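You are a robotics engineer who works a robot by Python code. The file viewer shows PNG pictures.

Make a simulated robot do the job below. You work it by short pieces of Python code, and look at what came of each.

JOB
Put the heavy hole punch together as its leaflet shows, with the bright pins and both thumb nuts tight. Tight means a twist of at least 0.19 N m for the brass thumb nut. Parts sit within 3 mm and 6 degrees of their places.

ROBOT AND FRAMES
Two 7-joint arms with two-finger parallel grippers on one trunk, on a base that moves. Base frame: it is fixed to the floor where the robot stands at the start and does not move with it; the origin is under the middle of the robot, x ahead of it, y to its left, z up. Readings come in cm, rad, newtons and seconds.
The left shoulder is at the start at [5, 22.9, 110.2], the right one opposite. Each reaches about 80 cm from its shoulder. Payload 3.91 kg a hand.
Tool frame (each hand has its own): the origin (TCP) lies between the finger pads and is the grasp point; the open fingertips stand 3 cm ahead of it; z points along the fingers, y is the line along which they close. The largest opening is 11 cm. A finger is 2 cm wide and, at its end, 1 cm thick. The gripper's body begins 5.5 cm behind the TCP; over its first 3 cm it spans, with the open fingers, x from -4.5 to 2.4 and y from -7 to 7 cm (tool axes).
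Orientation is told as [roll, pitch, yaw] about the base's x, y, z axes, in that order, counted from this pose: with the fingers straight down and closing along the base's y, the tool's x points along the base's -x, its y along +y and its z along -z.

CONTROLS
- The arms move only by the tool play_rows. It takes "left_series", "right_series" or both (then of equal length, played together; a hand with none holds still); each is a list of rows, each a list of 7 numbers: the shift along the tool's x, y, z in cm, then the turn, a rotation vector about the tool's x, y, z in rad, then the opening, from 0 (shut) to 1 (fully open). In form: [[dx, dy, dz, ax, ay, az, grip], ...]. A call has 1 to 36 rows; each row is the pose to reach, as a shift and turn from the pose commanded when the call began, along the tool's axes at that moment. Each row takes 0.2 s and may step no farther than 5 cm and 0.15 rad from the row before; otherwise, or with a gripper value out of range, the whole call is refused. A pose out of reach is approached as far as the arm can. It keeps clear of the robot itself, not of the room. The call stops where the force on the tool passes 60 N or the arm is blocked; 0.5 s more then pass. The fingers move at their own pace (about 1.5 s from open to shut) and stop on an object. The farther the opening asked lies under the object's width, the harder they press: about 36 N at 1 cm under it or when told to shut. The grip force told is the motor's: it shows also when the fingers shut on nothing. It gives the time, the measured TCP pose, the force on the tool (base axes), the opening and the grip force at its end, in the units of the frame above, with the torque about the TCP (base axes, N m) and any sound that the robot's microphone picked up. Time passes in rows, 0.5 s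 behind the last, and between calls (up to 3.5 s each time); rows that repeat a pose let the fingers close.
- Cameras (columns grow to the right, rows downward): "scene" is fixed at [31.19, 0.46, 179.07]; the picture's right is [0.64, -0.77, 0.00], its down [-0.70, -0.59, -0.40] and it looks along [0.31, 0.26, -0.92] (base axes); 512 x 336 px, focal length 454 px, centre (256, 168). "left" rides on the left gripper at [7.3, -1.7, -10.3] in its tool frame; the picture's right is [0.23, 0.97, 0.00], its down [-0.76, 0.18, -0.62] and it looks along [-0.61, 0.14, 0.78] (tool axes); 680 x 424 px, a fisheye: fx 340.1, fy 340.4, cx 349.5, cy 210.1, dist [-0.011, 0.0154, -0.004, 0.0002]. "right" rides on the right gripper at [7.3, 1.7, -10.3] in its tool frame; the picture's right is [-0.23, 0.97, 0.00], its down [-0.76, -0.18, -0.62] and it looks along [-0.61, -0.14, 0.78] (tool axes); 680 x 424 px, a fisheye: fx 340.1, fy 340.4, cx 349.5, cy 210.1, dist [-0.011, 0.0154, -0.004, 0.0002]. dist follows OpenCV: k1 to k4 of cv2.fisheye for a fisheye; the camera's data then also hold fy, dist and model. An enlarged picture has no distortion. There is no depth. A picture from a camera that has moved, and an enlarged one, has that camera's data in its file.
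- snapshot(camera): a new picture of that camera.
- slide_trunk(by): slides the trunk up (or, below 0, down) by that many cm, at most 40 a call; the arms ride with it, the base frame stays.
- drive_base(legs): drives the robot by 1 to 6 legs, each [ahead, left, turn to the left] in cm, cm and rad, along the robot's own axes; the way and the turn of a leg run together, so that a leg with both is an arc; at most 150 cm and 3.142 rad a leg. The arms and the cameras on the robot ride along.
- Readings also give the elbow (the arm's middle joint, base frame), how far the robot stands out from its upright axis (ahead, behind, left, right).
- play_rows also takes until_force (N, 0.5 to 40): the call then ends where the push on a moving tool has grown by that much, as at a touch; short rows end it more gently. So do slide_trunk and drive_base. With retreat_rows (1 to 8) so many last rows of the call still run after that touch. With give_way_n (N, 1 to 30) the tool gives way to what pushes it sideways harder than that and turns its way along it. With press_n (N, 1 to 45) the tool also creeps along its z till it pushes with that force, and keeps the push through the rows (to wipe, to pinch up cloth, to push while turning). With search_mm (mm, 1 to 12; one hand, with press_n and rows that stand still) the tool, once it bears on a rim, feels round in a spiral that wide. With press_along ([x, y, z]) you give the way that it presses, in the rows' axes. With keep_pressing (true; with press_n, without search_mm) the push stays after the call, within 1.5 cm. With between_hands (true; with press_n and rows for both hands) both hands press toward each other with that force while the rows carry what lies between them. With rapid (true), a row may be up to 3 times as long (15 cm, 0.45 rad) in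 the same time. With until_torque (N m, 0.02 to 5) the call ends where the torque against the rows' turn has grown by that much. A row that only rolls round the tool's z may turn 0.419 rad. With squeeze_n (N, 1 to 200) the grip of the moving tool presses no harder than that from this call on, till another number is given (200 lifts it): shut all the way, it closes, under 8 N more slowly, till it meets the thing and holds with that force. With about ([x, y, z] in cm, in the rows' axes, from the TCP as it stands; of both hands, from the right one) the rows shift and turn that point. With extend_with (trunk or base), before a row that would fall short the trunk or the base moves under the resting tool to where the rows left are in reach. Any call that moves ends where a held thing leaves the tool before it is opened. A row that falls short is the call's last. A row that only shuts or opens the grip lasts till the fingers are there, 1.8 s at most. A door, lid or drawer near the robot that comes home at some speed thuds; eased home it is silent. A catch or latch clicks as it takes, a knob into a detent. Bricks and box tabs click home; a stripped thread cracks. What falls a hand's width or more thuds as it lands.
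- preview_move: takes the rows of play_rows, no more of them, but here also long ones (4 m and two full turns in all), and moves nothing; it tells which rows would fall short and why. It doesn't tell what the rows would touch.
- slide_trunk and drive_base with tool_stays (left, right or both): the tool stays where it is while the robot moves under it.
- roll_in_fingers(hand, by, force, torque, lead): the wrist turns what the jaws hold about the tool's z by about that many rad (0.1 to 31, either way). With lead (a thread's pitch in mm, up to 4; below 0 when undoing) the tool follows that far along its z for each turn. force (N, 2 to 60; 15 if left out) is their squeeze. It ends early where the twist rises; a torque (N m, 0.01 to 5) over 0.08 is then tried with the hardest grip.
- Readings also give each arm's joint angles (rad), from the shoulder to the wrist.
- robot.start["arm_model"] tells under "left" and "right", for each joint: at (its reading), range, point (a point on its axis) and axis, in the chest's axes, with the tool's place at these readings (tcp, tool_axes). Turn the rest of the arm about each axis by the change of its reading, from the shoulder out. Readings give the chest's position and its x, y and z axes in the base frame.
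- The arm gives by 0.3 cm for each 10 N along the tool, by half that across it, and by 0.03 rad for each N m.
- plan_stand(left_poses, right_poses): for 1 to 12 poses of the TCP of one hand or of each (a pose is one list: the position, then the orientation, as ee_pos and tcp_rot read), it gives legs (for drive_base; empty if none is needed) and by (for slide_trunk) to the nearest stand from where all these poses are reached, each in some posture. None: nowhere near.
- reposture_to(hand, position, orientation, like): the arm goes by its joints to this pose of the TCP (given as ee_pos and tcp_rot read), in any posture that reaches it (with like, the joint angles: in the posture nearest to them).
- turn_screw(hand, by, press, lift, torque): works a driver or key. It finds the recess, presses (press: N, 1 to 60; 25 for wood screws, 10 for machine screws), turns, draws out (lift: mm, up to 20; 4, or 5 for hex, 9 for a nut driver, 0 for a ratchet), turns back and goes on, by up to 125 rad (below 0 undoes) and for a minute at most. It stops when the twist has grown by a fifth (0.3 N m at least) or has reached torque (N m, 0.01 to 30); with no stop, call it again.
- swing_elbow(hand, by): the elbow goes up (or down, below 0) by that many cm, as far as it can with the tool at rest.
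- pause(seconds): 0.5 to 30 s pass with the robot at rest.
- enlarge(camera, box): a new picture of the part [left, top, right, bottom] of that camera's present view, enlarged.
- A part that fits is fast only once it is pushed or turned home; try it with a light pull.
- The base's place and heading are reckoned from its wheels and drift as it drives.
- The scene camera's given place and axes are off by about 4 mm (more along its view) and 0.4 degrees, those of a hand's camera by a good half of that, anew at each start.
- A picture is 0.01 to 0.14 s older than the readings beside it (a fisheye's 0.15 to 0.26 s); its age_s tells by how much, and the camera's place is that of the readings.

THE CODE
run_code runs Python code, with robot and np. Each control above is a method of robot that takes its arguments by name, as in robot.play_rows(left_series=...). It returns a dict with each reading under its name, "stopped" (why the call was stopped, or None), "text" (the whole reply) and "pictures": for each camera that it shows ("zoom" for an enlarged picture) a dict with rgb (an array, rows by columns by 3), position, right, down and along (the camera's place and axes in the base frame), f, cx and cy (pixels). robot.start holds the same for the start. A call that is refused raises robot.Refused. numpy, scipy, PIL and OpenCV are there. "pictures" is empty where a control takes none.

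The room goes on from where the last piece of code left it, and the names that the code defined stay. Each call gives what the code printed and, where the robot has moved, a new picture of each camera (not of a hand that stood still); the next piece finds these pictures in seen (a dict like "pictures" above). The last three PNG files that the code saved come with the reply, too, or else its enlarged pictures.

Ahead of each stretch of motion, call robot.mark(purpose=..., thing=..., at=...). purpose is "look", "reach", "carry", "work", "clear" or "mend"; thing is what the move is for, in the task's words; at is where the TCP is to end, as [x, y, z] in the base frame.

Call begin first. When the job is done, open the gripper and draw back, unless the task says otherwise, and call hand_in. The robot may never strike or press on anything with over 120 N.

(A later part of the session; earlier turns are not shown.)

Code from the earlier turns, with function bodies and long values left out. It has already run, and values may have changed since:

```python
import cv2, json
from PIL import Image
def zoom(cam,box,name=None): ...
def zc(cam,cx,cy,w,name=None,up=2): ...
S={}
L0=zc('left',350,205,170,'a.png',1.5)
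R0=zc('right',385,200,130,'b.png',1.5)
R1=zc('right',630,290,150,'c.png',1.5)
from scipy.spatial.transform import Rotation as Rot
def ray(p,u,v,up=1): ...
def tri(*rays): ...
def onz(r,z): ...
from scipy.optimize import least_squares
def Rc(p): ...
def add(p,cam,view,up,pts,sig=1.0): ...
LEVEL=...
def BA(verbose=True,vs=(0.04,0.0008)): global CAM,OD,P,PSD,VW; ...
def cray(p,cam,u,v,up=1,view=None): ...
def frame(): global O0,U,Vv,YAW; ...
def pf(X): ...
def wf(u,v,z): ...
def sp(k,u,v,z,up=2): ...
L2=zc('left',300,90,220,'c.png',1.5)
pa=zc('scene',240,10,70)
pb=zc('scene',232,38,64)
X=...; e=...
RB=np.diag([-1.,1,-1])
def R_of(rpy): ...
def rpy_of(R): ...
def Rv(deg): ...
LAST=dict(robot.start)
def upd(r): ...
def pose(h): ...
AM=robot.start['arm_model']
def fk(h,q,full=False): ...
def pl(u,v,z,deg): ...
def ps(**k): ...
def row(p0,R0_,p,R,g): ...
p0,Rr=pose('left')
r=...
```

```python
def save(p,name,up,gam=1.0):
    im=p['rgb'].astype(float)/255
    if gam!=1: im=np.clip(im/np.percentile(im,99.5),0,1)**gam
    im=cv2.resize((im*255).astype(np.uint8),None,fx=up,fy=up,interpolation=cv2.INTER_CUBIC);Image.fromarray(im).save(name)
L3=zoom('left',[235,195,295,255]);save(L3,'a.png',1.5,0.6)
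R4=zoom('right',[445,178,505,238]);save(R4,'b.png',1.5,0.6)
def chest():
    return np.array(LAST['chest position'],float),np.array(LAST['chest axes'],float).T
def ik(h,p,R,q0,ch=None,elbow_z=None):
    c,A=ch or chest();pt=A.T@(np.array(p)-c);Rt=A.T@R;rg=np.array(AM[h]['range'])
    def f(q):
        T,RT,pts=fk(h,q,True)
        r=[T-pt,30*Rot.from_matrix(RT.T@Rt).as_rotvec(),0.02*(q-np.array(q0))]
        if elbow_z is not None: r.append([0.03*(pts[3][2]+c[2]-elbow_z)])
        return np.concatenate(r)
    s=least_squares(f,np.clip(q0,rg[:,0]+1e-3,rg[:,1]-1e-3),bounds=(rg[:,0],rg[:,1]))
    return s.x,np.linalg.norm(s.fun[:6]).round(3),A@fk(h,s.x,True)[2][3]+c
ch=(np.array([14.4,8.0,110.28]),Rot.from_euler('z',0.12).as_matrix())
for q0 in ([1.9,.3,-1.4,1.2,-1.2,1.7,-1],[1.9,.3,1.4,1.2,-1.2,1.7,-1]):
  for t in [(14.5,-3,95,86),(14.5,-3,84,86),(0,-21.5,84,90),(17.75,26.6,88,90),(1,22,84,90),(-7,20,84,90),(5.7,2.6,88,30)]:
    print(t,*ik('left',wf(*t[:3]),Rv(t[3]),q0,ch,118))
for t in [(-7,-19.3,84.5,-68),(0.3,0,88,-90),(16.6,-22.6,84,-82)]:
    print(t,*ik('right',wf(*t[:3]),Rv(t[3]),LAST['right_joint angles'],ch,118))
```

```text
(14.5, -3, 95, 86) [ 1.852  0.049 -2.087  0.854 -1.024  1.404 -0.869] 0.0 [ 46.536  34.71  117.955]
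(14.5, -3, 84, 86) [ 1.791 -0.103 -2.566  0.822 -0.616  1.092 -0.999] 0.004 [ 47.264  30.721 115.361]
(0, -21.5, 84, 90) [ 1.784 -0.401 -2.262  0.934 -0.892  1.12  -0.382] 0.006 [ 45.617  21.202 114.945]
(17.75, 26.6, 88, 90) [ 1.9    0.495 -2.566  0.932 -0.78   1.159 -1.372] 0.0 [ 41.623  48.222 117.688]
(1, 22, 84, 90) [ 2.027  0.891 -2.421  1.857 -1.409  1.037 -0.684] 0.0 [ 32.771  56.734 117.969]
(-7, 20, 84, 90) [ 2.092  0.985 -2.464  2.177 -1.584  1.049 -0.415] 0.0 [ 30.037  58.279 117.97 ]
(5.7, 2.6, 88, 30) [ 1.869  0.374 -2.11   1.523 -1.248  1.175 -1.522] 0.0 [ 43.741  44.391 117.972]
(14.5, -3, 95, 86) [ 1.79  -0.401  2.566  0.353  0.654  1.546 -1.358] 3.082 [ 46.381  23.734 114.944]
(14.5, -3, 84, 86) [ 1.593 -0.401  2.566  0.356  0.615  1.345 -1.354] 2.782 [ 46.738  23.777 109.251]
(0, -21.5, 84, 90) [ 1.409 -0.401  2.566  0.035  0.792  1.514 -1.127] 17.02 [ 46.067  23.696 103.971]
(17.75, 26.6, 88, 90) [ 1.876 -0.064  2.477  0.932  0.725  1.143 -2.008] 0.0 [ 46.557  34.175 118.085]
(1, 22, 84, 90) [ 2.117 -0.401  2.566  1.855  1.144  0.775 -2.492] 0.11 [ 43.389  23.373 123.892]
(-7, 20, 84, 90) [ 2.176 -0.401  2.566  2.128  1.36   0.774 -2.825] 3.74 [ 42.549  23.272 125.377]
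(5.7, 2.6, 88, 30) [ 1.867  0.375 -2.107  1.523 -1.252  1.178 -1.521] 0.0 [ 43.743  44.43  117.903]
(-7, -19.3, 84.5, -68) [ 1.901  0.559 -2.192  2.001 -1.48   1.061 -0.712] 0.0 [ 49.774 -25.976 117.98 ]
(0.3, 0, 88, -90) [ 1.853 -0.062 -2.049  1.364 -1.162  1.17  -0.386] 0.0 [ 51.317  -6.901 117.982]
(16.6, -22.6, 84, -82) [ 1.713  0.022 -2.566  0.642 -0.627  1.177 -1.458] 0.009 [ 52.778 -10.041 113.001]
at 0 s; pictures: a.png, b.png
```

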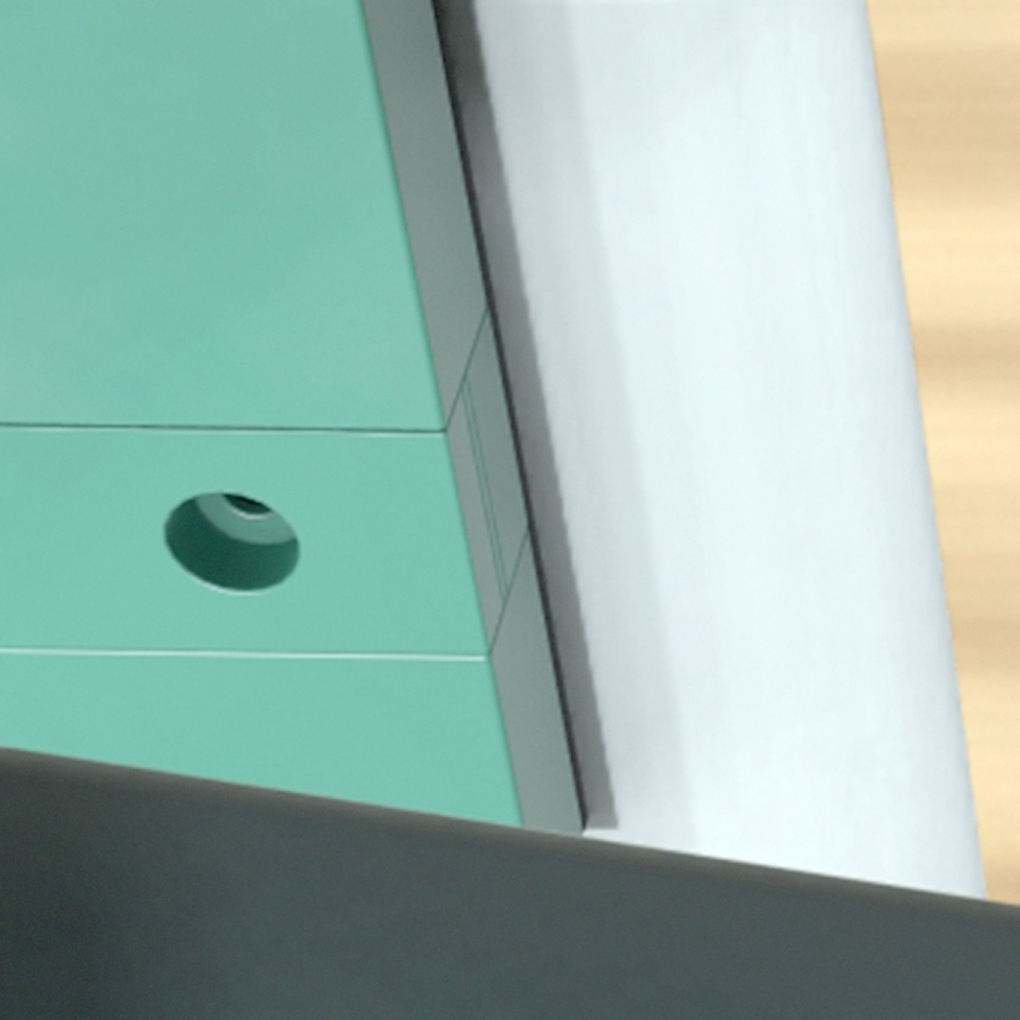

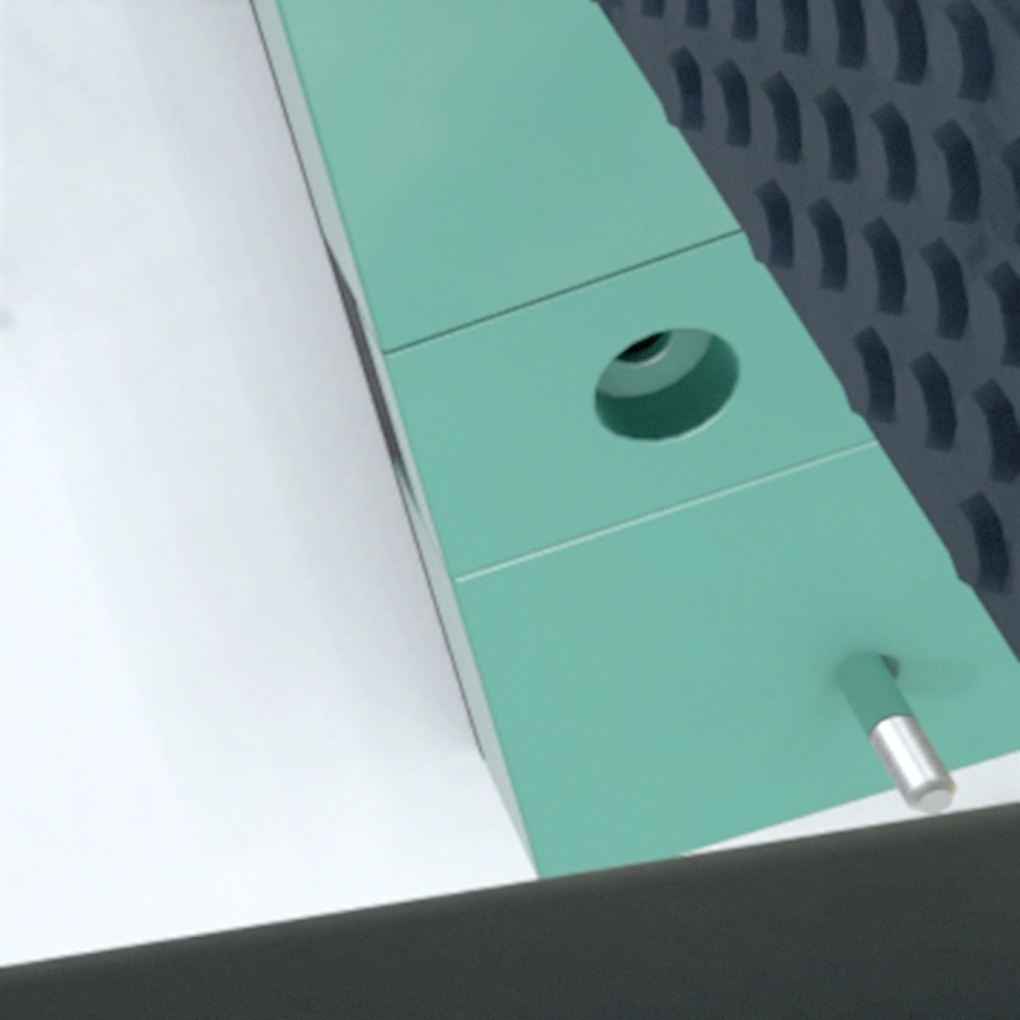

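```python
robot.mark(purpose='reach',thing='hole punch parts on the bench',at=[49.0,13.7,109.5])
r=upd(robot.drive_base(legs=[[15.0,7.1,0.118]]));print(r['text'])
```

```text
time_s: 1.7
left_ee_pos: [39.36, 45.3, 109.26]
left_tcp_rot: [0.001, 0.001, 0.12]
left_ft_force: [-0.8, 0.2, -0.3]
left_wrist_torque: [0.0, 0.01, -0.02]
left_width: 11.0
left_gripper_force: 0.1
left_joint angles: [0.166, 1.986, 0.297, 2.171, -0.963, 1.693, -2.475]
left_elbow: [13.17, 59.31, 123.26]
right_ee_pos: [49.36, 13.94, 109.42]
right_tcp_rot: [0.0, 0.0, 0.115]
right_ft_force: [-0.5, -0.4, 0.6]
right_wrist_torque: [0.01, 0.0, 0.0]
right_width: 10.99
right_gripper_force: 0.1
right_joint angles: [1.932, 0.218, -1.368, 1.717, -1.171, 1.78, -1.562]
right_elbow: [51.07, -15.55, 121.39]
trunk travel left (down, up): [-32.2, 18.1]
robot x, y, heading: [14.74, 8.08, 0.123]
stands out: [40.8, 29.5, 58.4, 33.1]
chest position: [14.57, 8.28, 110.17]
chest axes: [[0.993, 0.1179, -0.0003], [-0.1179, 0.993, -0.0002], [0.0003, 0.0002, 1.0]]
at 2 s; pictures: scene, right, left
```

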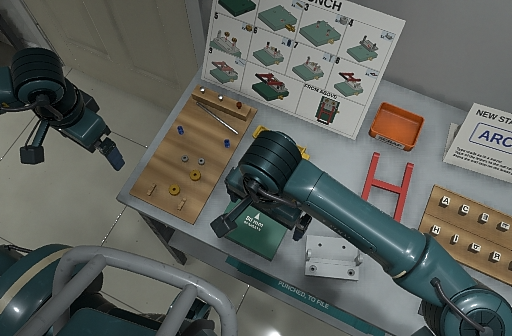

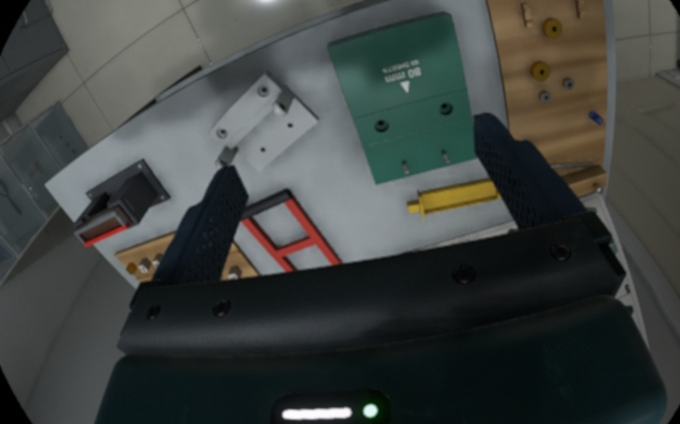

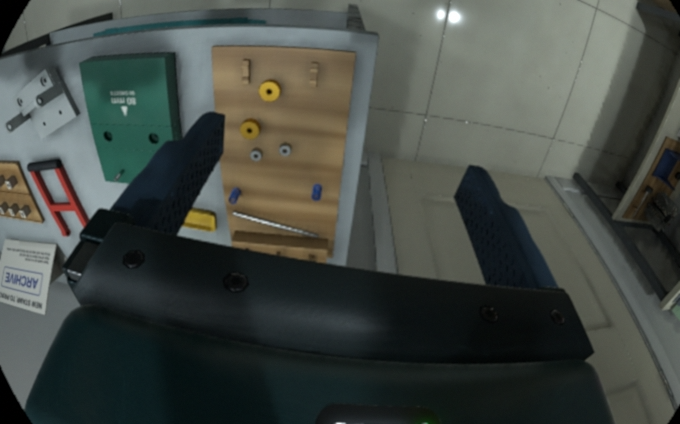

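```python
def camoff(h,c=None):
    p,R=pose(h);c=c or seen[h];print(h,R.T@(c['position']-p),(R.T@Rc(c)).T.round(4).tolist())
for h in ('left','right'): camoff(h)
R5=zc('right',400,98,190,'a.png',1.5);R6=zc('right',264,122,130,'b.png',1.5);R7=zc('right',452,195,110,'c.png',1.5)
camoff('right',R5)
```

```text
left [  7.118  -1.631 -10.315] [[0.2265, 0.974, 0.0035], [-0.7599, 0.1789, -0.625], [-0.6094, 0.1389, 0.7806]]
right [  7.448   1.756 -10.34 ] [[-0.2253, 0.9743, 0.0002], [-0.7631, -0.1764, -0.6217], [-0.6057, -0.1403, 0.7832]]
right [  7.448   1.756 -10.34 ] [[-0.2253, 0.9743, 0.0002], [-0.7631, -0.1764, -0.6217], [-0.6057, -0.1403, 0.7832]]
at 2 s; pictures: a.png, b.png, c.png
```

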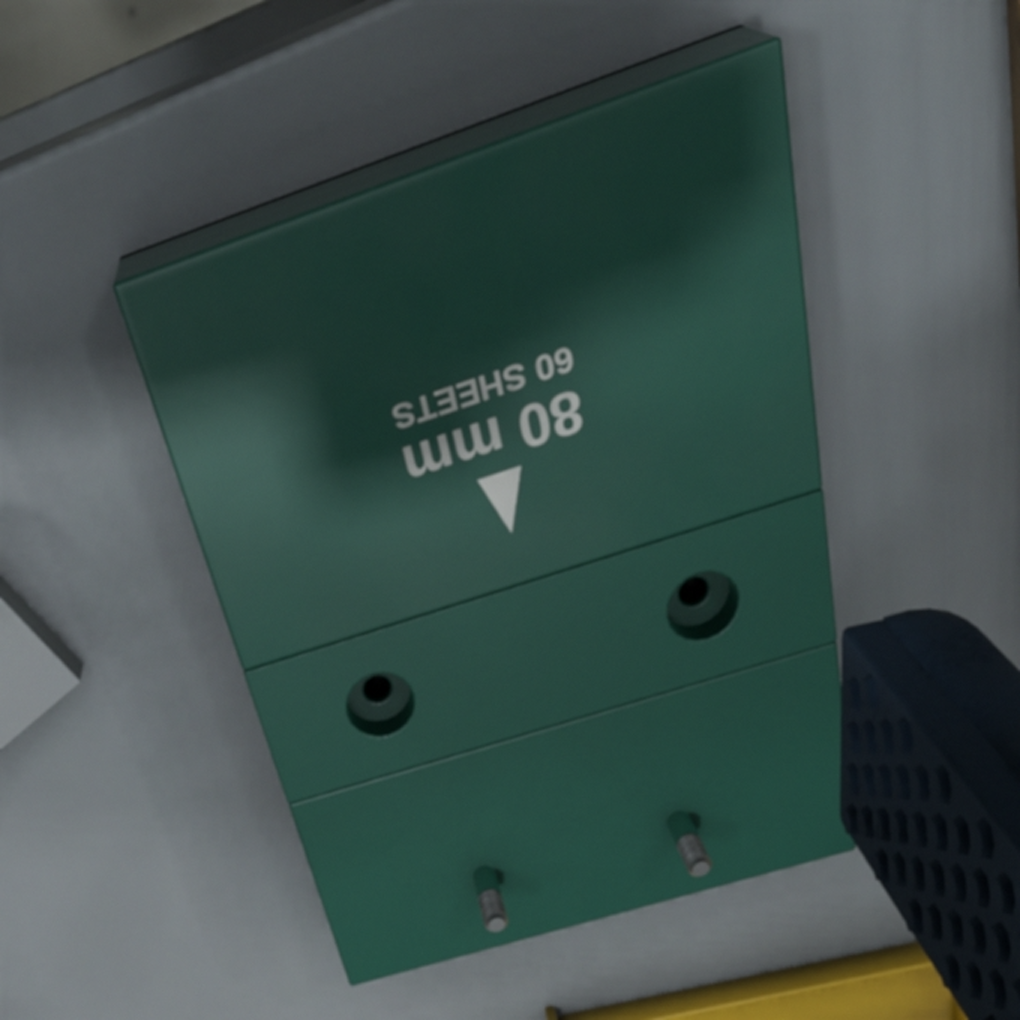

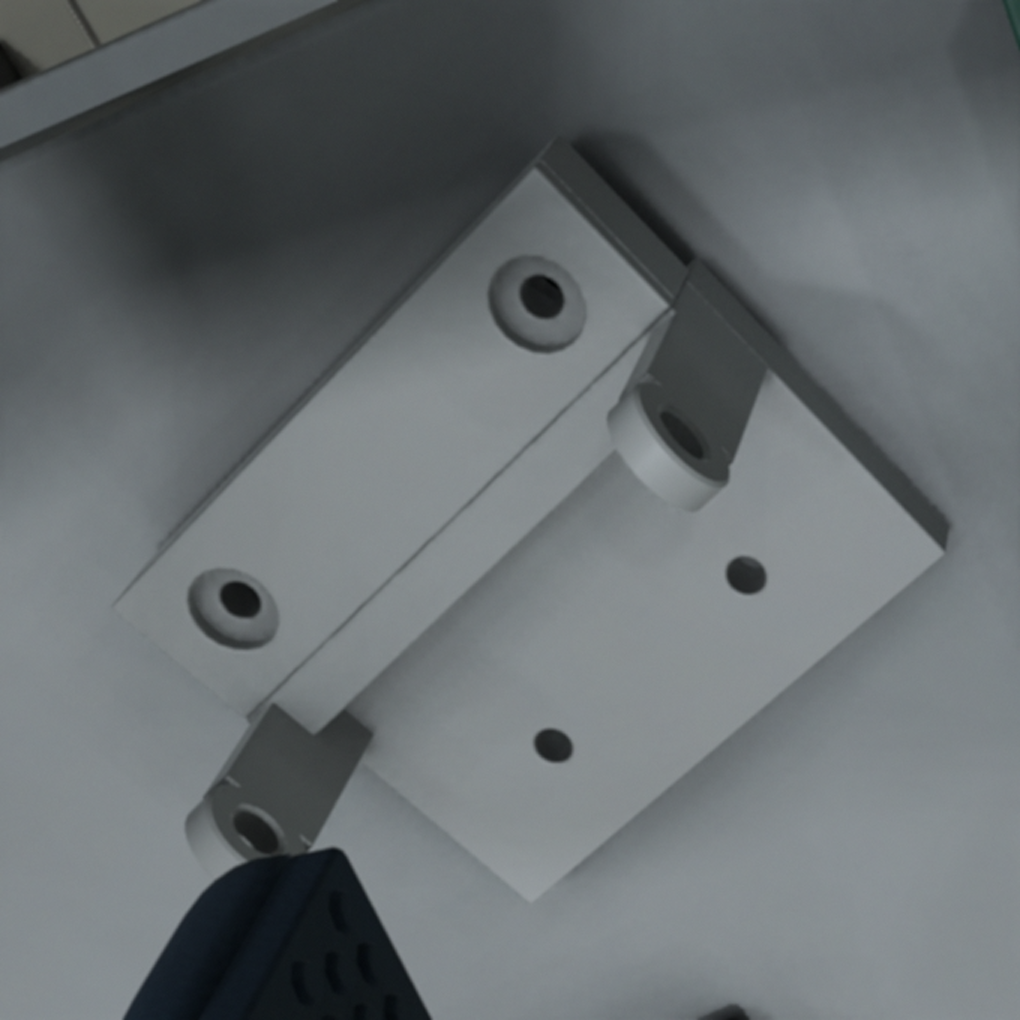

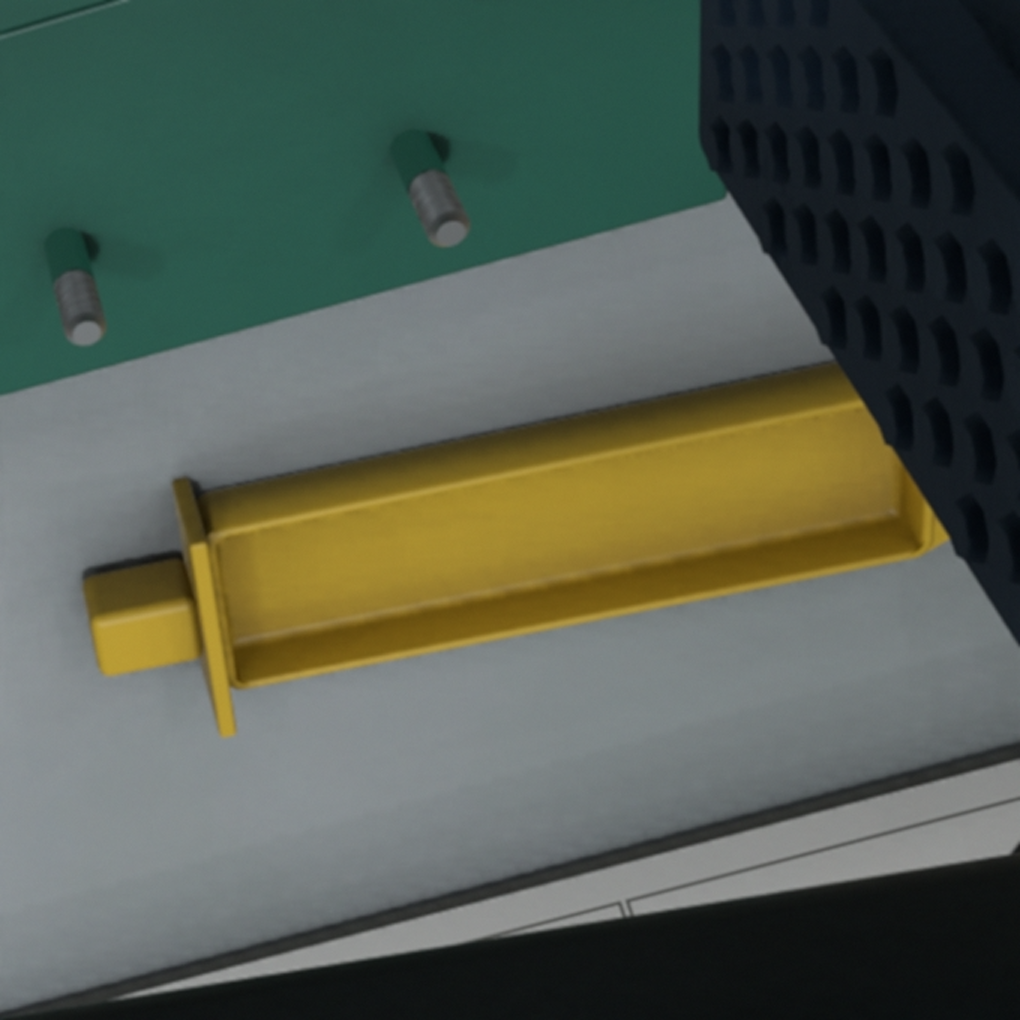

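```python
L4=zc('left',282,150,230,'a.png',1.5);L5=zc('left',110,115,170,'b.png',1.5);R8=zc('right',555,85,150,'c.png',1.5)
```

```text
at 2 s; pictures: a.png, b.png, c.png
```

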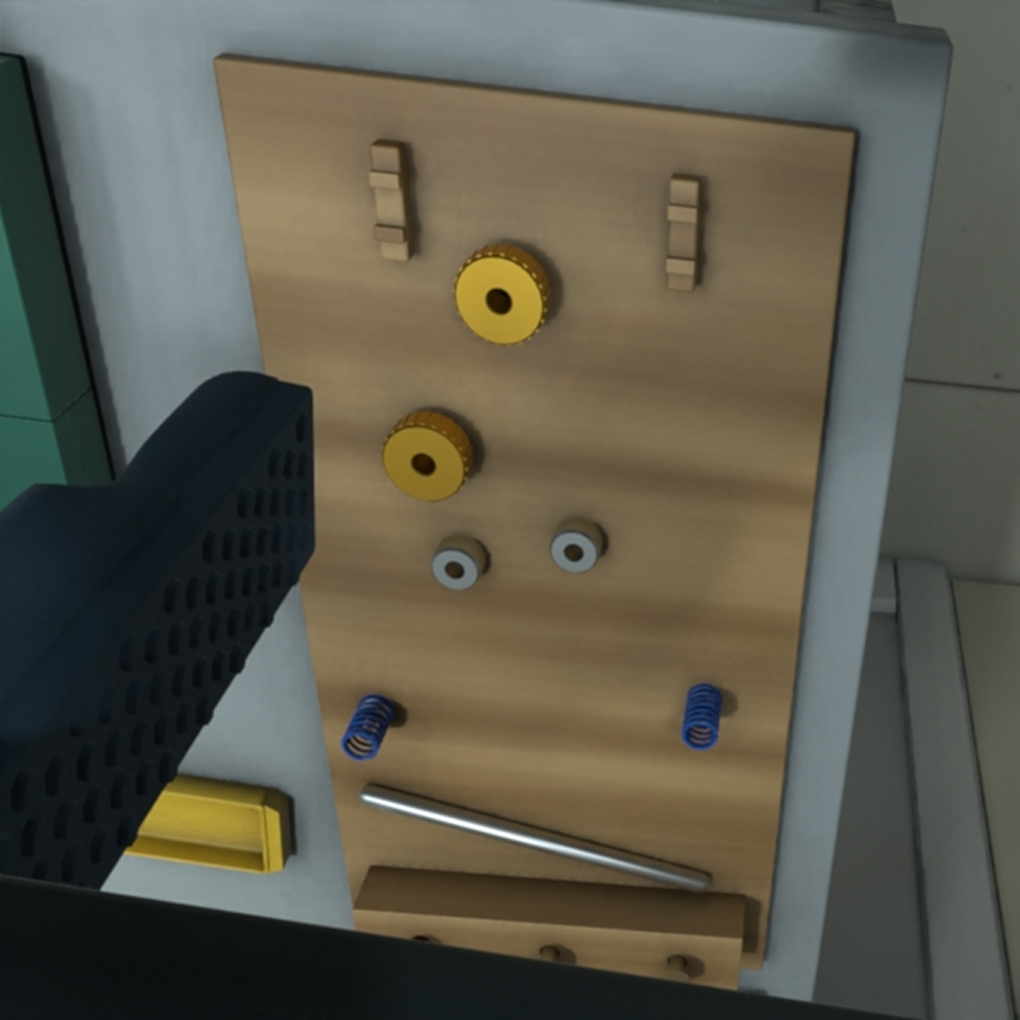

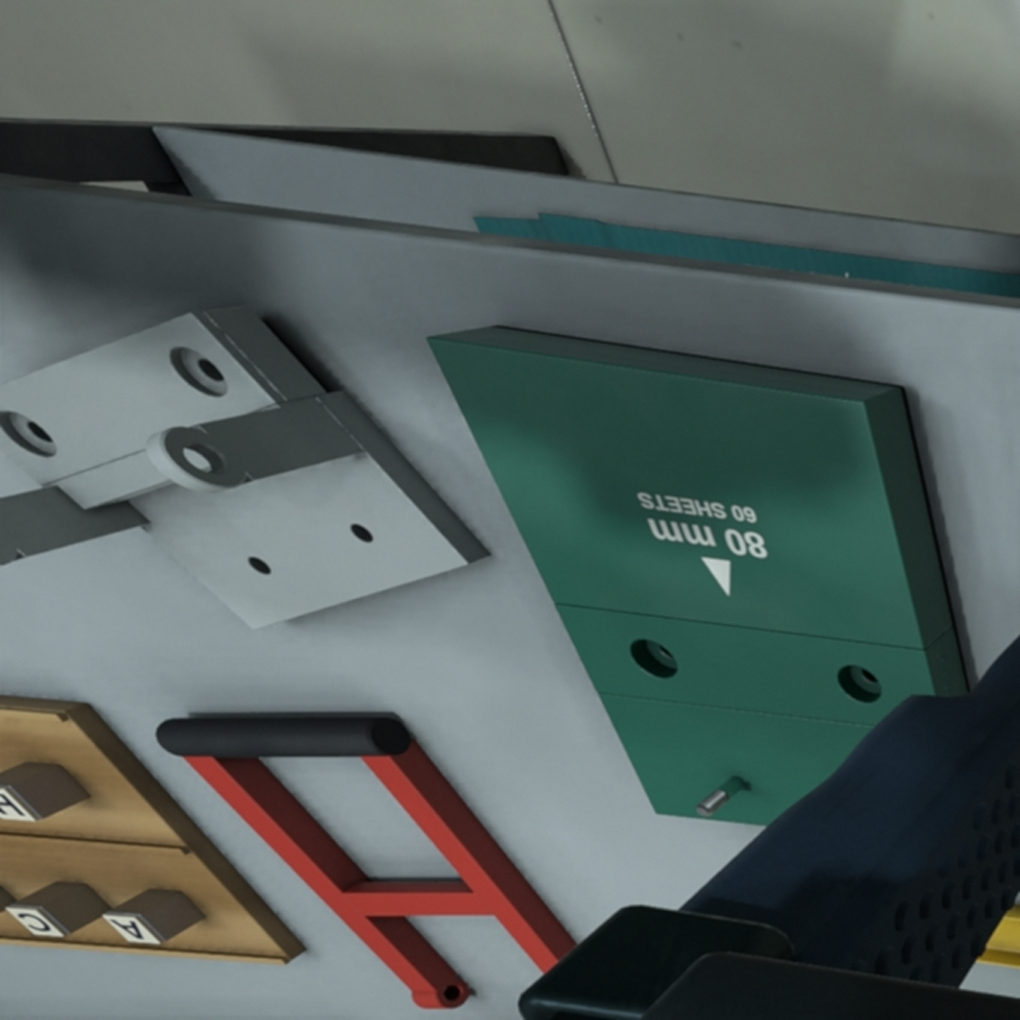

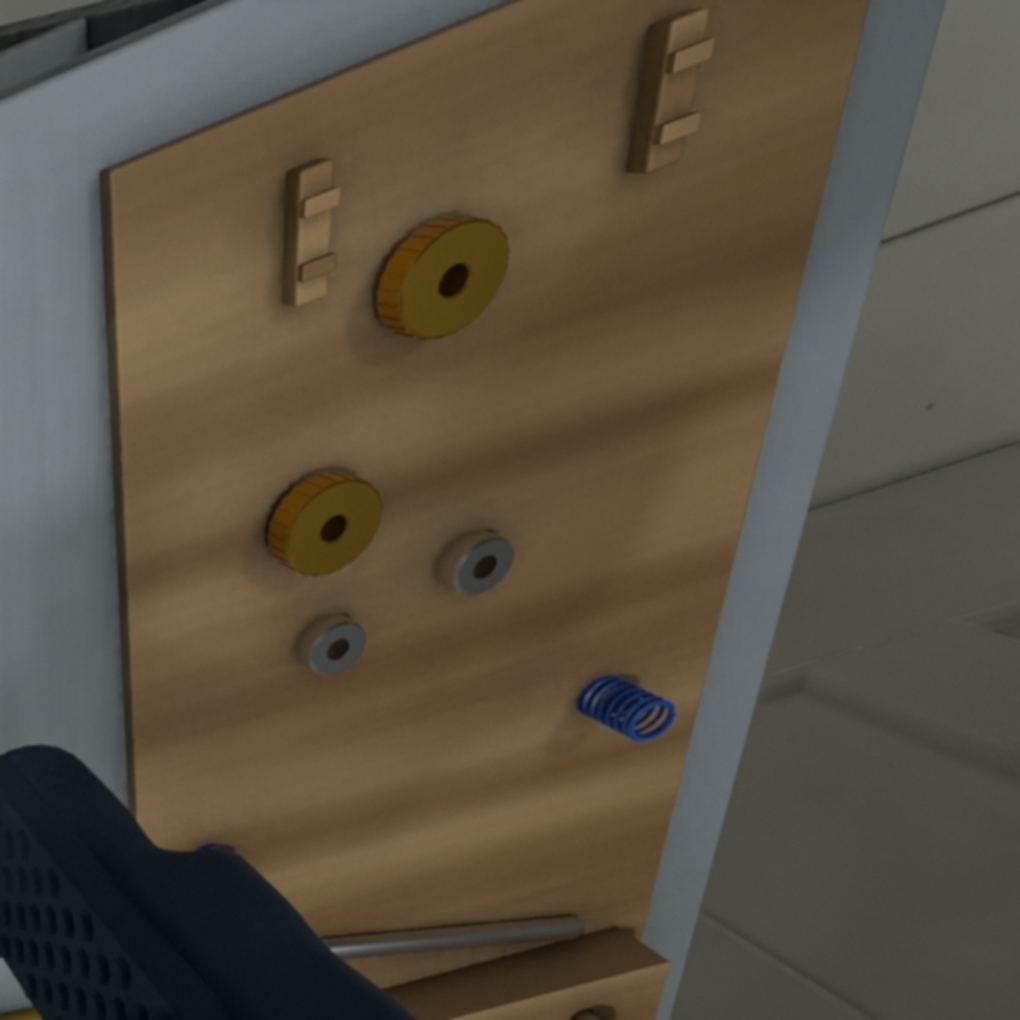

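```python
def rel(a,b): return Rc(a).T@(b['position']-a['position']),Rot.from_matrix(Rc(a).T@Rc(b)).as_rotvec()
print(rel(L0,R0),rel(L4,R5),L0['position'],L4['position'],R0['position'],R5['position'])
PRE={'L0','R0'};DRIVEN=True
add(R5,'right','R1',1.5,dict(FR=(115,288),FL=(779,39),lnFR=(245,670),lnFL=(821,490),lnRR=(290,805),lnRL=(835,643),pkR=(380,703.5),pkL=(702,604.5),tri=(511,534),triL=(522,466),triR=(477,480),BR=(352,985),stR=(496,924),stL=(699,868)))
add(R6,'right','R1',1.5,dict(h1=(746,575),h2=(553,745),c1=(945,551),c2=(531,903),f1=(535,167),f2=(113,606),s1=(537,303),s2=(233,608),earL=(682,434),earRi=(257,831),barRi=(315,735)))
add(R0,'right','R0',1.5,dict(earL=(748,472),earRi=(297,821),barRi=(295,698)))
add(S['block'],'scene','s',2,dict(earRi=(836,338),earL=(219,277),barRi=(794,381)),1.5)
add(L4,'left','L1',1.5,dict(nutA=(499,301),nutB=(423,464),dieA=(574,552),dieB=(454,570),bdFR=(215,57),bdFL=(854,131),sprA=(700,734),sprB=(359,744),pbFL=(742,938),pbFR=(355,909)))
add(L5,'left','L1',1.5,dict(FR=(428,338),FL=(864,402),pkR=(654,658),pkL=(860,683),tri=(729,597),BR=(656,813),h1=(361,533),h2=(260,566),c2=(254,628),c1=(468,563),f1=(192,312),s1=(199,371),earL=(201,457),lnFR=(555,603),lnFL=(923,649)))
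add(R8,'right','R1',1.5,dict(nutA=(454,281),nutB=(333,528),dieA=(484,567),dieB=(338,649),bdFR=(110,171),sprA=(651,720),pbFL=(668,962)))
add(S['pins'],'scene','s',2,dict(pbFR=(823,392)))
add(R7,'right','R1',1.5,dict(plF=(199,544),plR=(228,736),knF=(93,620),knR=(104,675),drE=(237,688),drS=(925,553)),1.5)
add(S['drawer'],'scene','s',2,dict(plF=(692,518),plR=(802,349),knF=(818,519),knR=(849,467),drE=(777,373),drS=(265,103)),1.5)
LEVEL+=[['earL','earRi'],['plF','plR'],['knF','knR'],['drE','drS'],['pbFL','pbFR']];LEVEL[2].append('barRi')
BA(False);frame();print(OD,O0,YAW,VW)
for n in P: print(n,pf(P[n]),end='; ')
```

```text
(array([-29.559,  -0.456,  -0.593]), array([ 0.001, -0.286,  0.36 ])) (array([-29.471,  -0.595,  -0.62 ]), array([ 0.004, -0.285,  0.362])) [ 21.75  32.19 119.64] [ 32.5   42.82 119.58] [ 27.75   3.24 119.84] [ 41.76  14.83 119.76]
rms 0.53 worst [('bdFL', 'L1', np.float64(1.2)), ('triL', 'L0', np.float64(1.2)), ('triR', 'L0', np.float64(1.1)), ('lnRR', 'R0', np.float64(1.1)), ('FLb', 's', np.float64(1.1))]
scene [-0.218  0.133  0.202] [-4.558 -0.27   4.012] sd [0.245 0.235 0.237]
left [ 0.161 -0.071  0.222] [ 1.643 -0.07   0.995] sd [0.153 0.143 0.187]
right [-0.157  0.234 -0.084] [ 1.88   1.781 -1.378] sd [0.142 0.152 0.184]
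[0.293 0.376 0.   ] [58.004 20.533 83.053] 0.20841537534175764 {'L0': array([ 0.025, -0.009, -0.005, -0.   , -0.   ,  0.   ]), 'L1': array([-0.029,  0.014, -0.002,  0.   ,  0.   , -0.   ]), 'R0': array([-0.019,  0.009, -0.019,  0.   ,  0.001,  0.   ]), 'R1': array([ 0.027, -0.016,  0.028, -0.   , -0.001,  0.   ])}
BL [ 7.929  6.937 83.053]; BR [ 7.954 -6.924 83.053]; FL [-10.925   6.945  83.052]; FLb [-10.943   6.928  80.362]; FR [-10.885  -6.932  83.052]; FRb [-10.954  -6.959  80.362]; barRi [ -3.067 -22.961  82.657]; bdFL [-12.272  29.093  80.764]; bdFR [-11.744  12.217  80.762]; c1 [ -2.222 -11.303  81.239]; c2 [  1.978 -21.643  81.24 ]; dieA [ 0.975 21.964 81.816]; dieB [ 2.163 18.147 81.817]; drE [16.663 -1.641 81.184]; drS [17.351 10.16  81.184]; earL [ -7.014 -13.235  86.047]; earRi [ -3.057 -22.982  86.047]; f1 [-10.503 -14.663  82.656]; f2 [ -6.323 -24.979  82.656]; h1 [ -2.913 -14.824  81.239]; h2 [ -0.955 -19.634  81.24 ]; knF [14.036 -3.751 81.524]; knR [15.321 -3.82  81.524]; lnFL [-1.889  6.943 83.052]; lnFR [-1.88  -6.939 83.053]; lnRL [ 1.952  6.943 83.052]; lnRR [ 1.992 -6.935 83.054]; nutA [-6.966 19.816 82.321]; nutB [-1.705 17.456 82.321]; pbFL [16.23  29.014 83.277]; pbFR [16.746 14.119 83.275]; pinA [17.78  26.648 85.053]; pinB [17.956 21.645 85.053]; pkL [-0.008  3.998 83.053]; pkR [ 0.008 -3.998 83.053]; plF [12.673 -1.663 81.977]; plR [17.    -1.98  81.977]; s1 [ -8.645 -15.603  82.655]; s2 [ -5.641 -23.019  82.656]; sprA [ 6.71  26.584 83.137]; sprB [ 8.776 14.913 83.138]; stL [ 5.69   2.609 85.391]; stR [ 5.697 -2.582 85.391]; tri [-3.127 -0.02  83.055]; triL [-4.561  0.514 83.055]; triR [-4.575 -0.514 83.054];
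at 2 s; pictures: none, as the robot has not moved
```

```python
def nomcam(h):
    s=1 if h=='left' else -1
    R=np.array([[0.2272*s,0.9739,0],[-0.762,0.1777*s,-0.6228],[-0.6065,0.1415*s,0.7824]]).T
    u,_,vt=np.linalg.svd(R);return np.array([7.3,-1.7*s,-10.33]),u@vt
def toolcam(h,corr=True):
    t,R=nomcam(h);c=CAM[h]*(1 if corr else 0);return t+R@c[:3],R@Rot.from_rotvec(c[3:]).as_matrix()
def pix(p,Xc,up):
    Xc=np.atleast_2d(Xc)
    if p.get('model')=='fisheye':
        K=np.array([[p['f'],0,p['cx']],[0,p['fy'],p['cy']],[0,0,1]]);uv=cv2.fisheye.distortPoints((Xc[:,:2]/Xc[:,2:]).reshape(1,-1,2).copy(),K,np.array(p['dist'],float))[0]
    else: uv=Xc[:,:2]/Xc[:,2:]*p['f']+[p['cx'],p['cy']]
    return (uv+0.5)*up-0.5
def tproj(p,h,X,up=1.5,corr=True):
    t,R=toolcam(h,corr);return pix(p,(np.atleast_2d(X)-t)@R,up)
def tray(p,h,u,v,up=1.5):
    o,d=ray(p,u,v,up);t,R=toolcam(h);return t,R@(np.linalg.solve(Rc(p),d))
def big(p,up=1.5,gam=1.0):
    im=p['rgb'].astype(float)/255
    if gam!=1: im=np.clip(im/np.percentile(im,99.5),0,1)**gam
    return cv2.resize((im*255).astype(np.uint8),None,fx=up,fy=up,interpolation=cv2.INTER_CUBIC)
def poly(im,uv,col,closed=False): cv2.polylines(im,[np.round(uv*16).astype(np.int32)],closed,col,1,cv2.LINE_AA,4)
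FZ={}
for h,nm,cs in (('left','a.png',[(205,140),(478,195)]),('right','b.png',[(225,195),(492,140)])):
    ims=[]
    for (cx,cy),s in zip(cs,(-1,1)):
        p=zoom(h,[cx-42,cy-42,cx+42,cy+42]);FZ[h,s]=p;im=big(p,1,0.5)
        Xs=np.array([[1,5.5*s,0],[1,5.5*s,3],[-1,5.5*s,3],[-1,5.5*s,0]])
        poly(im,tproj(p,h,Xs,1,False),(255,0,0));poly(im,tproj(p,h,Xs,1,True),(0,255,0));ims.append(im)
    Image.fromarray(np.hstack(ims)).save(nm)
```

```text
at 2 s; pictures: a.png, b.png
```

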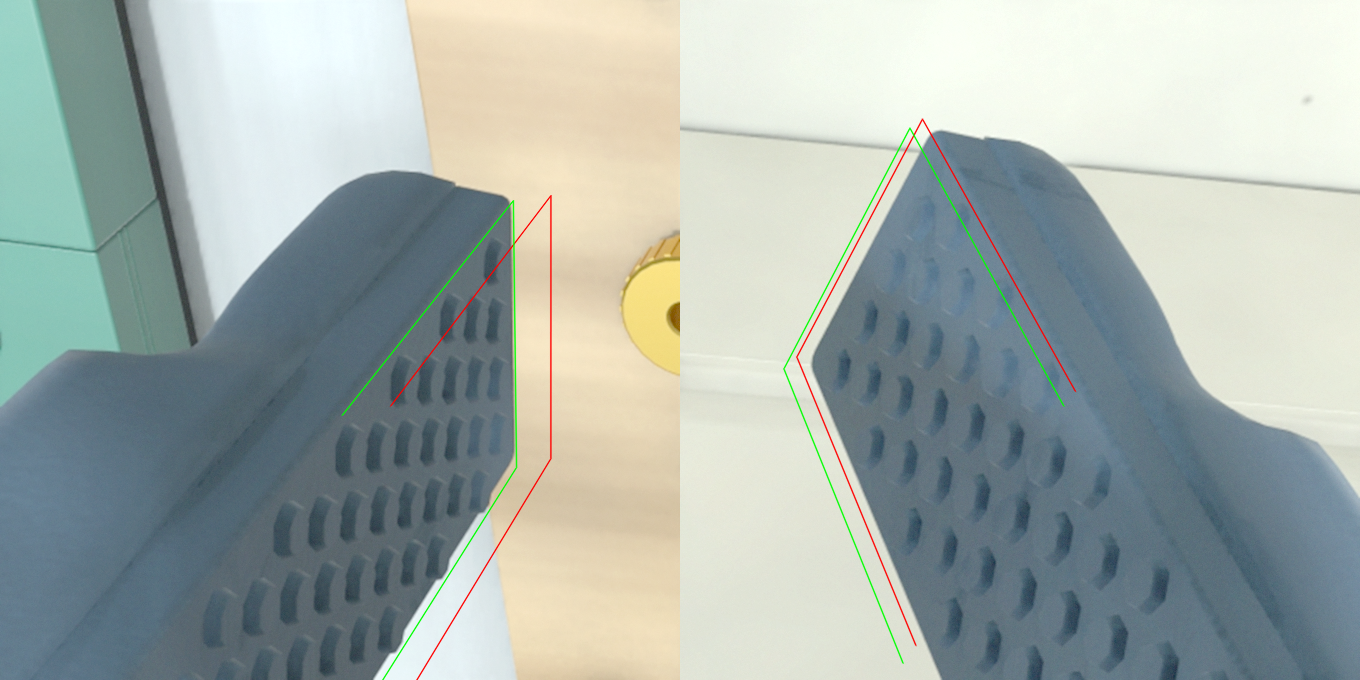

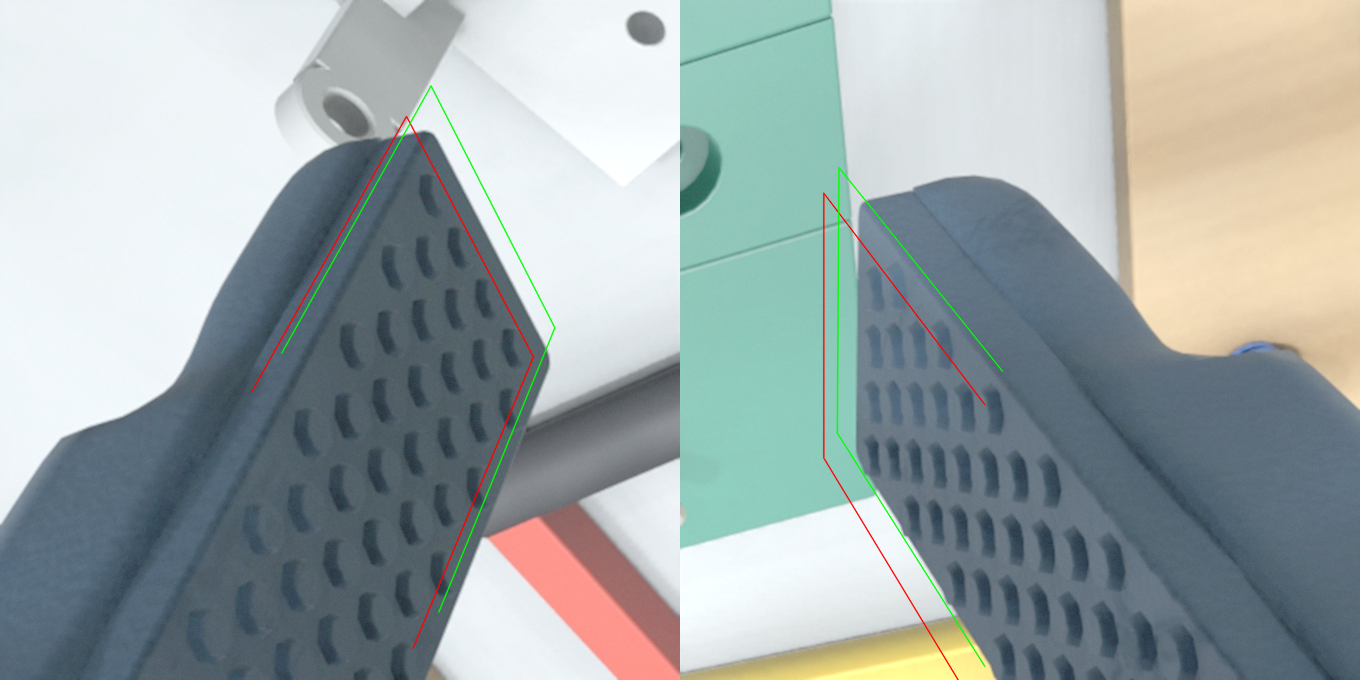

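```python
TOBS=[]
for (h,s),pp in {('left',-1):[(511,198),(514,460)],('left',1):[(256,128),(131,361)],('right',-1):[(431,129),(551,363)],('right',1):[(180,203),(177,461)]}.items():
    for x,(u,v) in zip((1,-1),pp):
        p=FZ[h,s];d=np.linalg.solve(Rc(p),ray(p,u,v)[1]);TOBS.append((h,np.array([x,5.53*s,3.0]),d/np.linalg.norm(d),0.035))
NOM={h:nomcam(h) for h in ('left','right')}
def fingerres(cam,getP):
    r=[]
    for h,X,d,s in TOBS:
        c=cam[1 if h=='left' else 2];t,R=NOM[h];e=R.T@(X-t)-c[:3];dd=d+np.cross(c[3:],d);r+=list((e-dd*(e@dd))/s)
    return np.array(r)
EXTRA=[fingerres]
BA(False,vs=(0.05,0.0012));frame();print(OD,O0,YAW,fingerres(np.array(list(CAM.values())),None))
for n in ['s1','s2','f1','f2','barRi','h1','h2','c1','c2','earL','earRi','FRb','knF','knR','drE','plF']: print(n,P[n],PSD[n])
bv=P['s1']-P['s2']+P['f1']-P['f2']+P['c1']-P['c2'];bv[2]=0;bv/=np.linalg.norm(bv);bu=np.array([bv[1],-bv[0],0]);bo=(P['s1']+P['s2'])/2
BLK={n:np.array([(P[n]-bo)@bu,(P[n]-bo)@bv,P[n][2]-bo[2]]) for n in ['s1','s2','f1','f2','barRi','h1','h2','c1','c2','earL','earRi']};print(BLK)
byaw=np.degrees(np.arctan2(bu[1],bu[0])-YAW);print(byaw)

from scipy.interpolate import PchipInterpolator
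CMD={h:pose(h) for h in ('left','right')};GR={'left':1.0,'right':1.0};NEST={'left':1,'right':1}
def campose(h,c):
    t,R=NOM[h];u,_,vt=np.linalg.svd(Rc(c)@R.T);RT=u@vt;return c['position']-RT@t,RT
def blend(a,b,k): return a[0]+k*(b[0]-a[0]),Rot.from_rotvec(k*Rot.from_matrix(b[1]@a[1].T).as_rotvec()).as_matrix()@a[1]
for h,c in (('left',L4),('right',R5)): CMD[h]=blend(CMD[h],campose(h,c),0.6)
def rows_for(h,wps,speed=18,wspeed=0.6,n=None,hold=0):
    # wps: list of (pos,R or None,grip cm or None); one flowing path through them
    p0,R0_=CMD[h];K=[np.r_[p0,0,0,0,GR[h]]];R=R0_;g=GR[h]
    for w in wps:
        if len(w)>1 and w[1] is not None: R=w[1]
        if len(w)>2 and w[2] is not None: g=w[2]/11
        rv=Rot.from_matrix(R0_.T@R).as_rotvec();a=np.linalg.norm(rv)
        if a>1e-6:
            alt=rv*(a-2*np.pi)/a
            if np.linalg.norm(alt-K[-1][3:6])<np.linalg.norm(rv-K[-1][3:6]): rv=alt
        K.append(np.r_[w[0],rv,g])
    K=np.array(K);d=np.diff(K,axis=0)
    T=np.maximum.reduce([np.linalg.norm(d[:,:3],axis=1)/speed,np.linalg.norm(d[:,3:6],axis=1)/wspeed,np.abs(d[:,6])*1.3,np.full(len(d),0.2)])
    t=np.r_[0,np.cumsum(T)];f=PchipInterpolator(t,K)
    n=n or min(36-hold,int(np.ceil(t[-1]/0.2))+2)
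    v=np.minimum(1,np.minimum(np.arange(1,n+1)/2.5,np.arange(n,0,-1)/3.0));s=np.cumsum(v)/v.sum()
    Q=f(s*t[-1]);Q[-1]=K[-1]
    rows=[list(map(float,np.r_[R0_.T@(q[:3]-p0),q[3:6],np.clip(q[6],0,1)])) for q in Q]
    return rows+[rows[-1]]*hold
def show(h,r=None):
    p,R=pose(h);c=CMD[h]
    print(h,'meas',pf(p),'rot',np.degrees(rpy_of(R)-[0,0,YAW]).round(2),'cmd',pf(c[0]),'w',LAST[h+'_width'],'gf',LAST[h+'_gripper_force'],'F',LAST[h+'_ft_force'],'T',LAST[h+'_wrist_torque'],'q',LAST[h+'_joint angles'])
KNOWN=set(robot.start.keys())
def play(ser,**kw):
    r=upd(robot.play_rows(**{h+'_series':v for h,v in ser.items()},**kw))
    for h,rows in ser.items():
        p0,R0_=CMD[h];e=np.array(rows[-1]);GR[h]=e[6]
        if r['stopped'] or any(k in kw for k in ('press_n','give_way_n','about')): CMD[h]=pose(h)
        else:
            CMD[h]=(p0+R0_@e[:3],R0_@Rot.from_rotvec(e[3:6]).as_matrix())
        show(h)
    print('stopped:',r['stopped'],{k:v for k,v in r.items() if k not in KNOWN},'chest z',r.get('chest position'))
    return r
def move(h,wps,speed=18,wspeed=0.6,n=None,hold=0,**kw): return play({h:rows_for(h,wps,speed,wspeed,n,hold)},**kw)
def prev(h,wps,**k):
    rows=rows_for(h,wps,**k);print(len(rows),robot.preview_move(**{h+'_series':rows})['text'])
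def mark(pu,th,at): robot.mark(purpose=pu,thing=th,at=[round(float(a),2) for a in at])
Z=np.array([0,0,1.])
gb=bo+bu*(BLK['f1'][0]+BLK['f2'][0]+2*BLK['barRi'][0])/4;gb[2]=P['c1'][2]+0.25+3;print(gb,pf(gb))
prev('right',[(gb+Z*12,Rv(byaw-90),6.5),(gb+Z*4,None,6.5),(gb,)])
```

```text
rms 0.55 worst [('bdFL', 'L1', np.float64(1.3)), ('triL', 'L0', np.float64(1.2)), ('bdFR', 'R0', np.float64(1.1)), ('lnRR', 'R0', np.float64(1.1)), ('triR', 'L0', np.float64(1.1))]
scene [-0.232  0.273  0.401] [-4.655  0.51   6.579] sd [0.232 0.235 0.14 ]
left [ 0.072 -0.053  0.384] [ 3.237 -0.375  3.492] sd [0.035 0.039 0.045]
right [-0.202 -0.043  0.038] [0.622 0.576 0.943] sd [0.034 0.036 0.046]
[0.288 0.39  0.   ] [57.96  20.466 82.868] 0.20603131751387632 [ 0.152 -0.607 -0.136  0.164  0.956  0.229  0.004 -0.767 -0.113 -0.59   1.299  0.24  -0.345 -0.771 -0.231  0.609  0.409  0.2   -0.296 -1.016 -0.189
 -0.142  0.271  0.103]
s1 [52.691  3.437 82.458] [0.095 0.081 0.111]
s2 [57.148 -3.207 82.459] [0.102 0.086 0.111]
f1 [50.681  3.976 82.458] [0.09  0.077 0.111]
f2 [56.879 -5.262 82.458] [0.107 0.095 0.111]
barRi [59.654 -2.624 82.459] [0.111 0.092 0.111]
h1 [58.141  5.369 81.048] [0.101 0.08  0.12 ]
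h2 [61.04   1.063 81.048] [0.109 0.088 0.12 ]
c1 [58.099  8.955 81.047] [0.099 0.075 0.12 ]
c2 [64.322 -0.304 81.048] [0.118 0.092 0.12 ]
earL [53.799  6.086 85.851] [0.091 0.073 0.112]
earRi [59.662 -2.643 85.85 ] [0.109 0.092 0.112]
FRb [48.662 11.419 80.184] [0.092 0.072 0.121]
knF [72.429 19.654 81.406] [0.168 0.093 0.234]
knR [73.7   19.849 81.406] [0.173 0.094 0.234]
drE [74.56 22.25 81.08] [0.181 0.098 0.248]
plF [70.67  21.416 81.858] [0.162 0.093 0.234]
{'s1': array([ 0.001,  4.   , -0.   ]), 's2': array([-0.001, -4.   ,  0.   ]), 'f1': array([-1.366,  5.568, -0.   ]), 'f2': array([-1.37 , -5.557, -0.   ]), 'barRi': array([ 2.405, -4.914,  0.001]), 'h1': array([ 5.604,  2.567, -1.411]), 'h2': array([ 5.61 , -2.625, -1.41 ]), 'c1': array([ 7.567,  5.567, -1.411]), 'c2': array([ 7.573, -5.589, -1.41 ]), 'earL': array([2.397, 5.582, 3.392]), 'earRi': array([ 2.401, -4.934,  3.392])}
22.068624537509283
[55.349  0.404 84.297] [ -6.66  -19.104  84.297]
15 every row is in reach
at 2 s; pictures: scene
```

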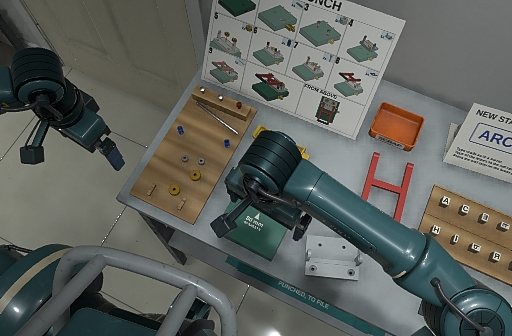

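```python
mark('reach','guide block',gb)
r=move('right',[(gb+Z*13+0.2*(CMD['right'][0]-gb)*[1,1,0],Rv(byaw-80),7),(gb+Z*4.5,Rv(byaw-90),6.0)])
print(r['text'])
```

```text
right meas [ -6.745 -19.223  88.86 ] rot [  0.     0.17 -67.67] cmd [ -6.66  -19.104  88.797] w 5.97 gf 0.1 F [0.0, 0.1, 0.6] T [-0.02, 0.03, 0.0] q [1.676, 0.682, -1.77, 2.009, -1.552, 1.414, -0.731]
stopped: None {"right joints allow a turn about the tool's z of": [3.665, -2.269]} chest z [14.59, 8.3, 110.12]
time_s: 4.8
left_ee_pos: [39.38, 45.32, 109.28]
left_tcp_rot: [0.001, 0.001, 0.12]
left_ft_force: [0.2, 0.1, 0.2]
left_wrist_torque: [0.0, -0.02, 0.01]
left_width: 11.0
left_gripper_force: 0.0
left_joint angles: [0.166, 1.988, 0.297, 2.169, -0.962, 1.695, -2.475]
left_elbow: [13.2, 59.59, 123.31]
right_ee_pos: [55.29, 0.27, 88.86]
right_tcp_rot: [0.0, 0.003, -0.975]
right_ft_force: [0.0, 0.1, 0.6]
right_wrist_torque: [-0.02, 0.03, 0.0]
right_width: 5.97
right_gripper_force: 0.1
right_joint angles: [1.676, 0.682, -1.77, 2.009, -1.552, 1.414, -0.731]
right_elbow: [49.3, -28.77, 112.52]
right joints allow a turn about the tool's z of: [3.665, -2.269]
trunk travel left (down, up): [-32.2, 18.1]
robot x, y, heading: [14.47, 7.99, 0.118]
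stands out: [45.6, 29.5, 58.4, 47.3]
chest position: [14.59, 8.3, 110.12]
chest axes: [[0.993, 0.1181, 0.0001], [-0.1181, 0.993, 0.0], [-0.0001, 0.0, 1.0]]
at 5 s; pictures: scene, right
```

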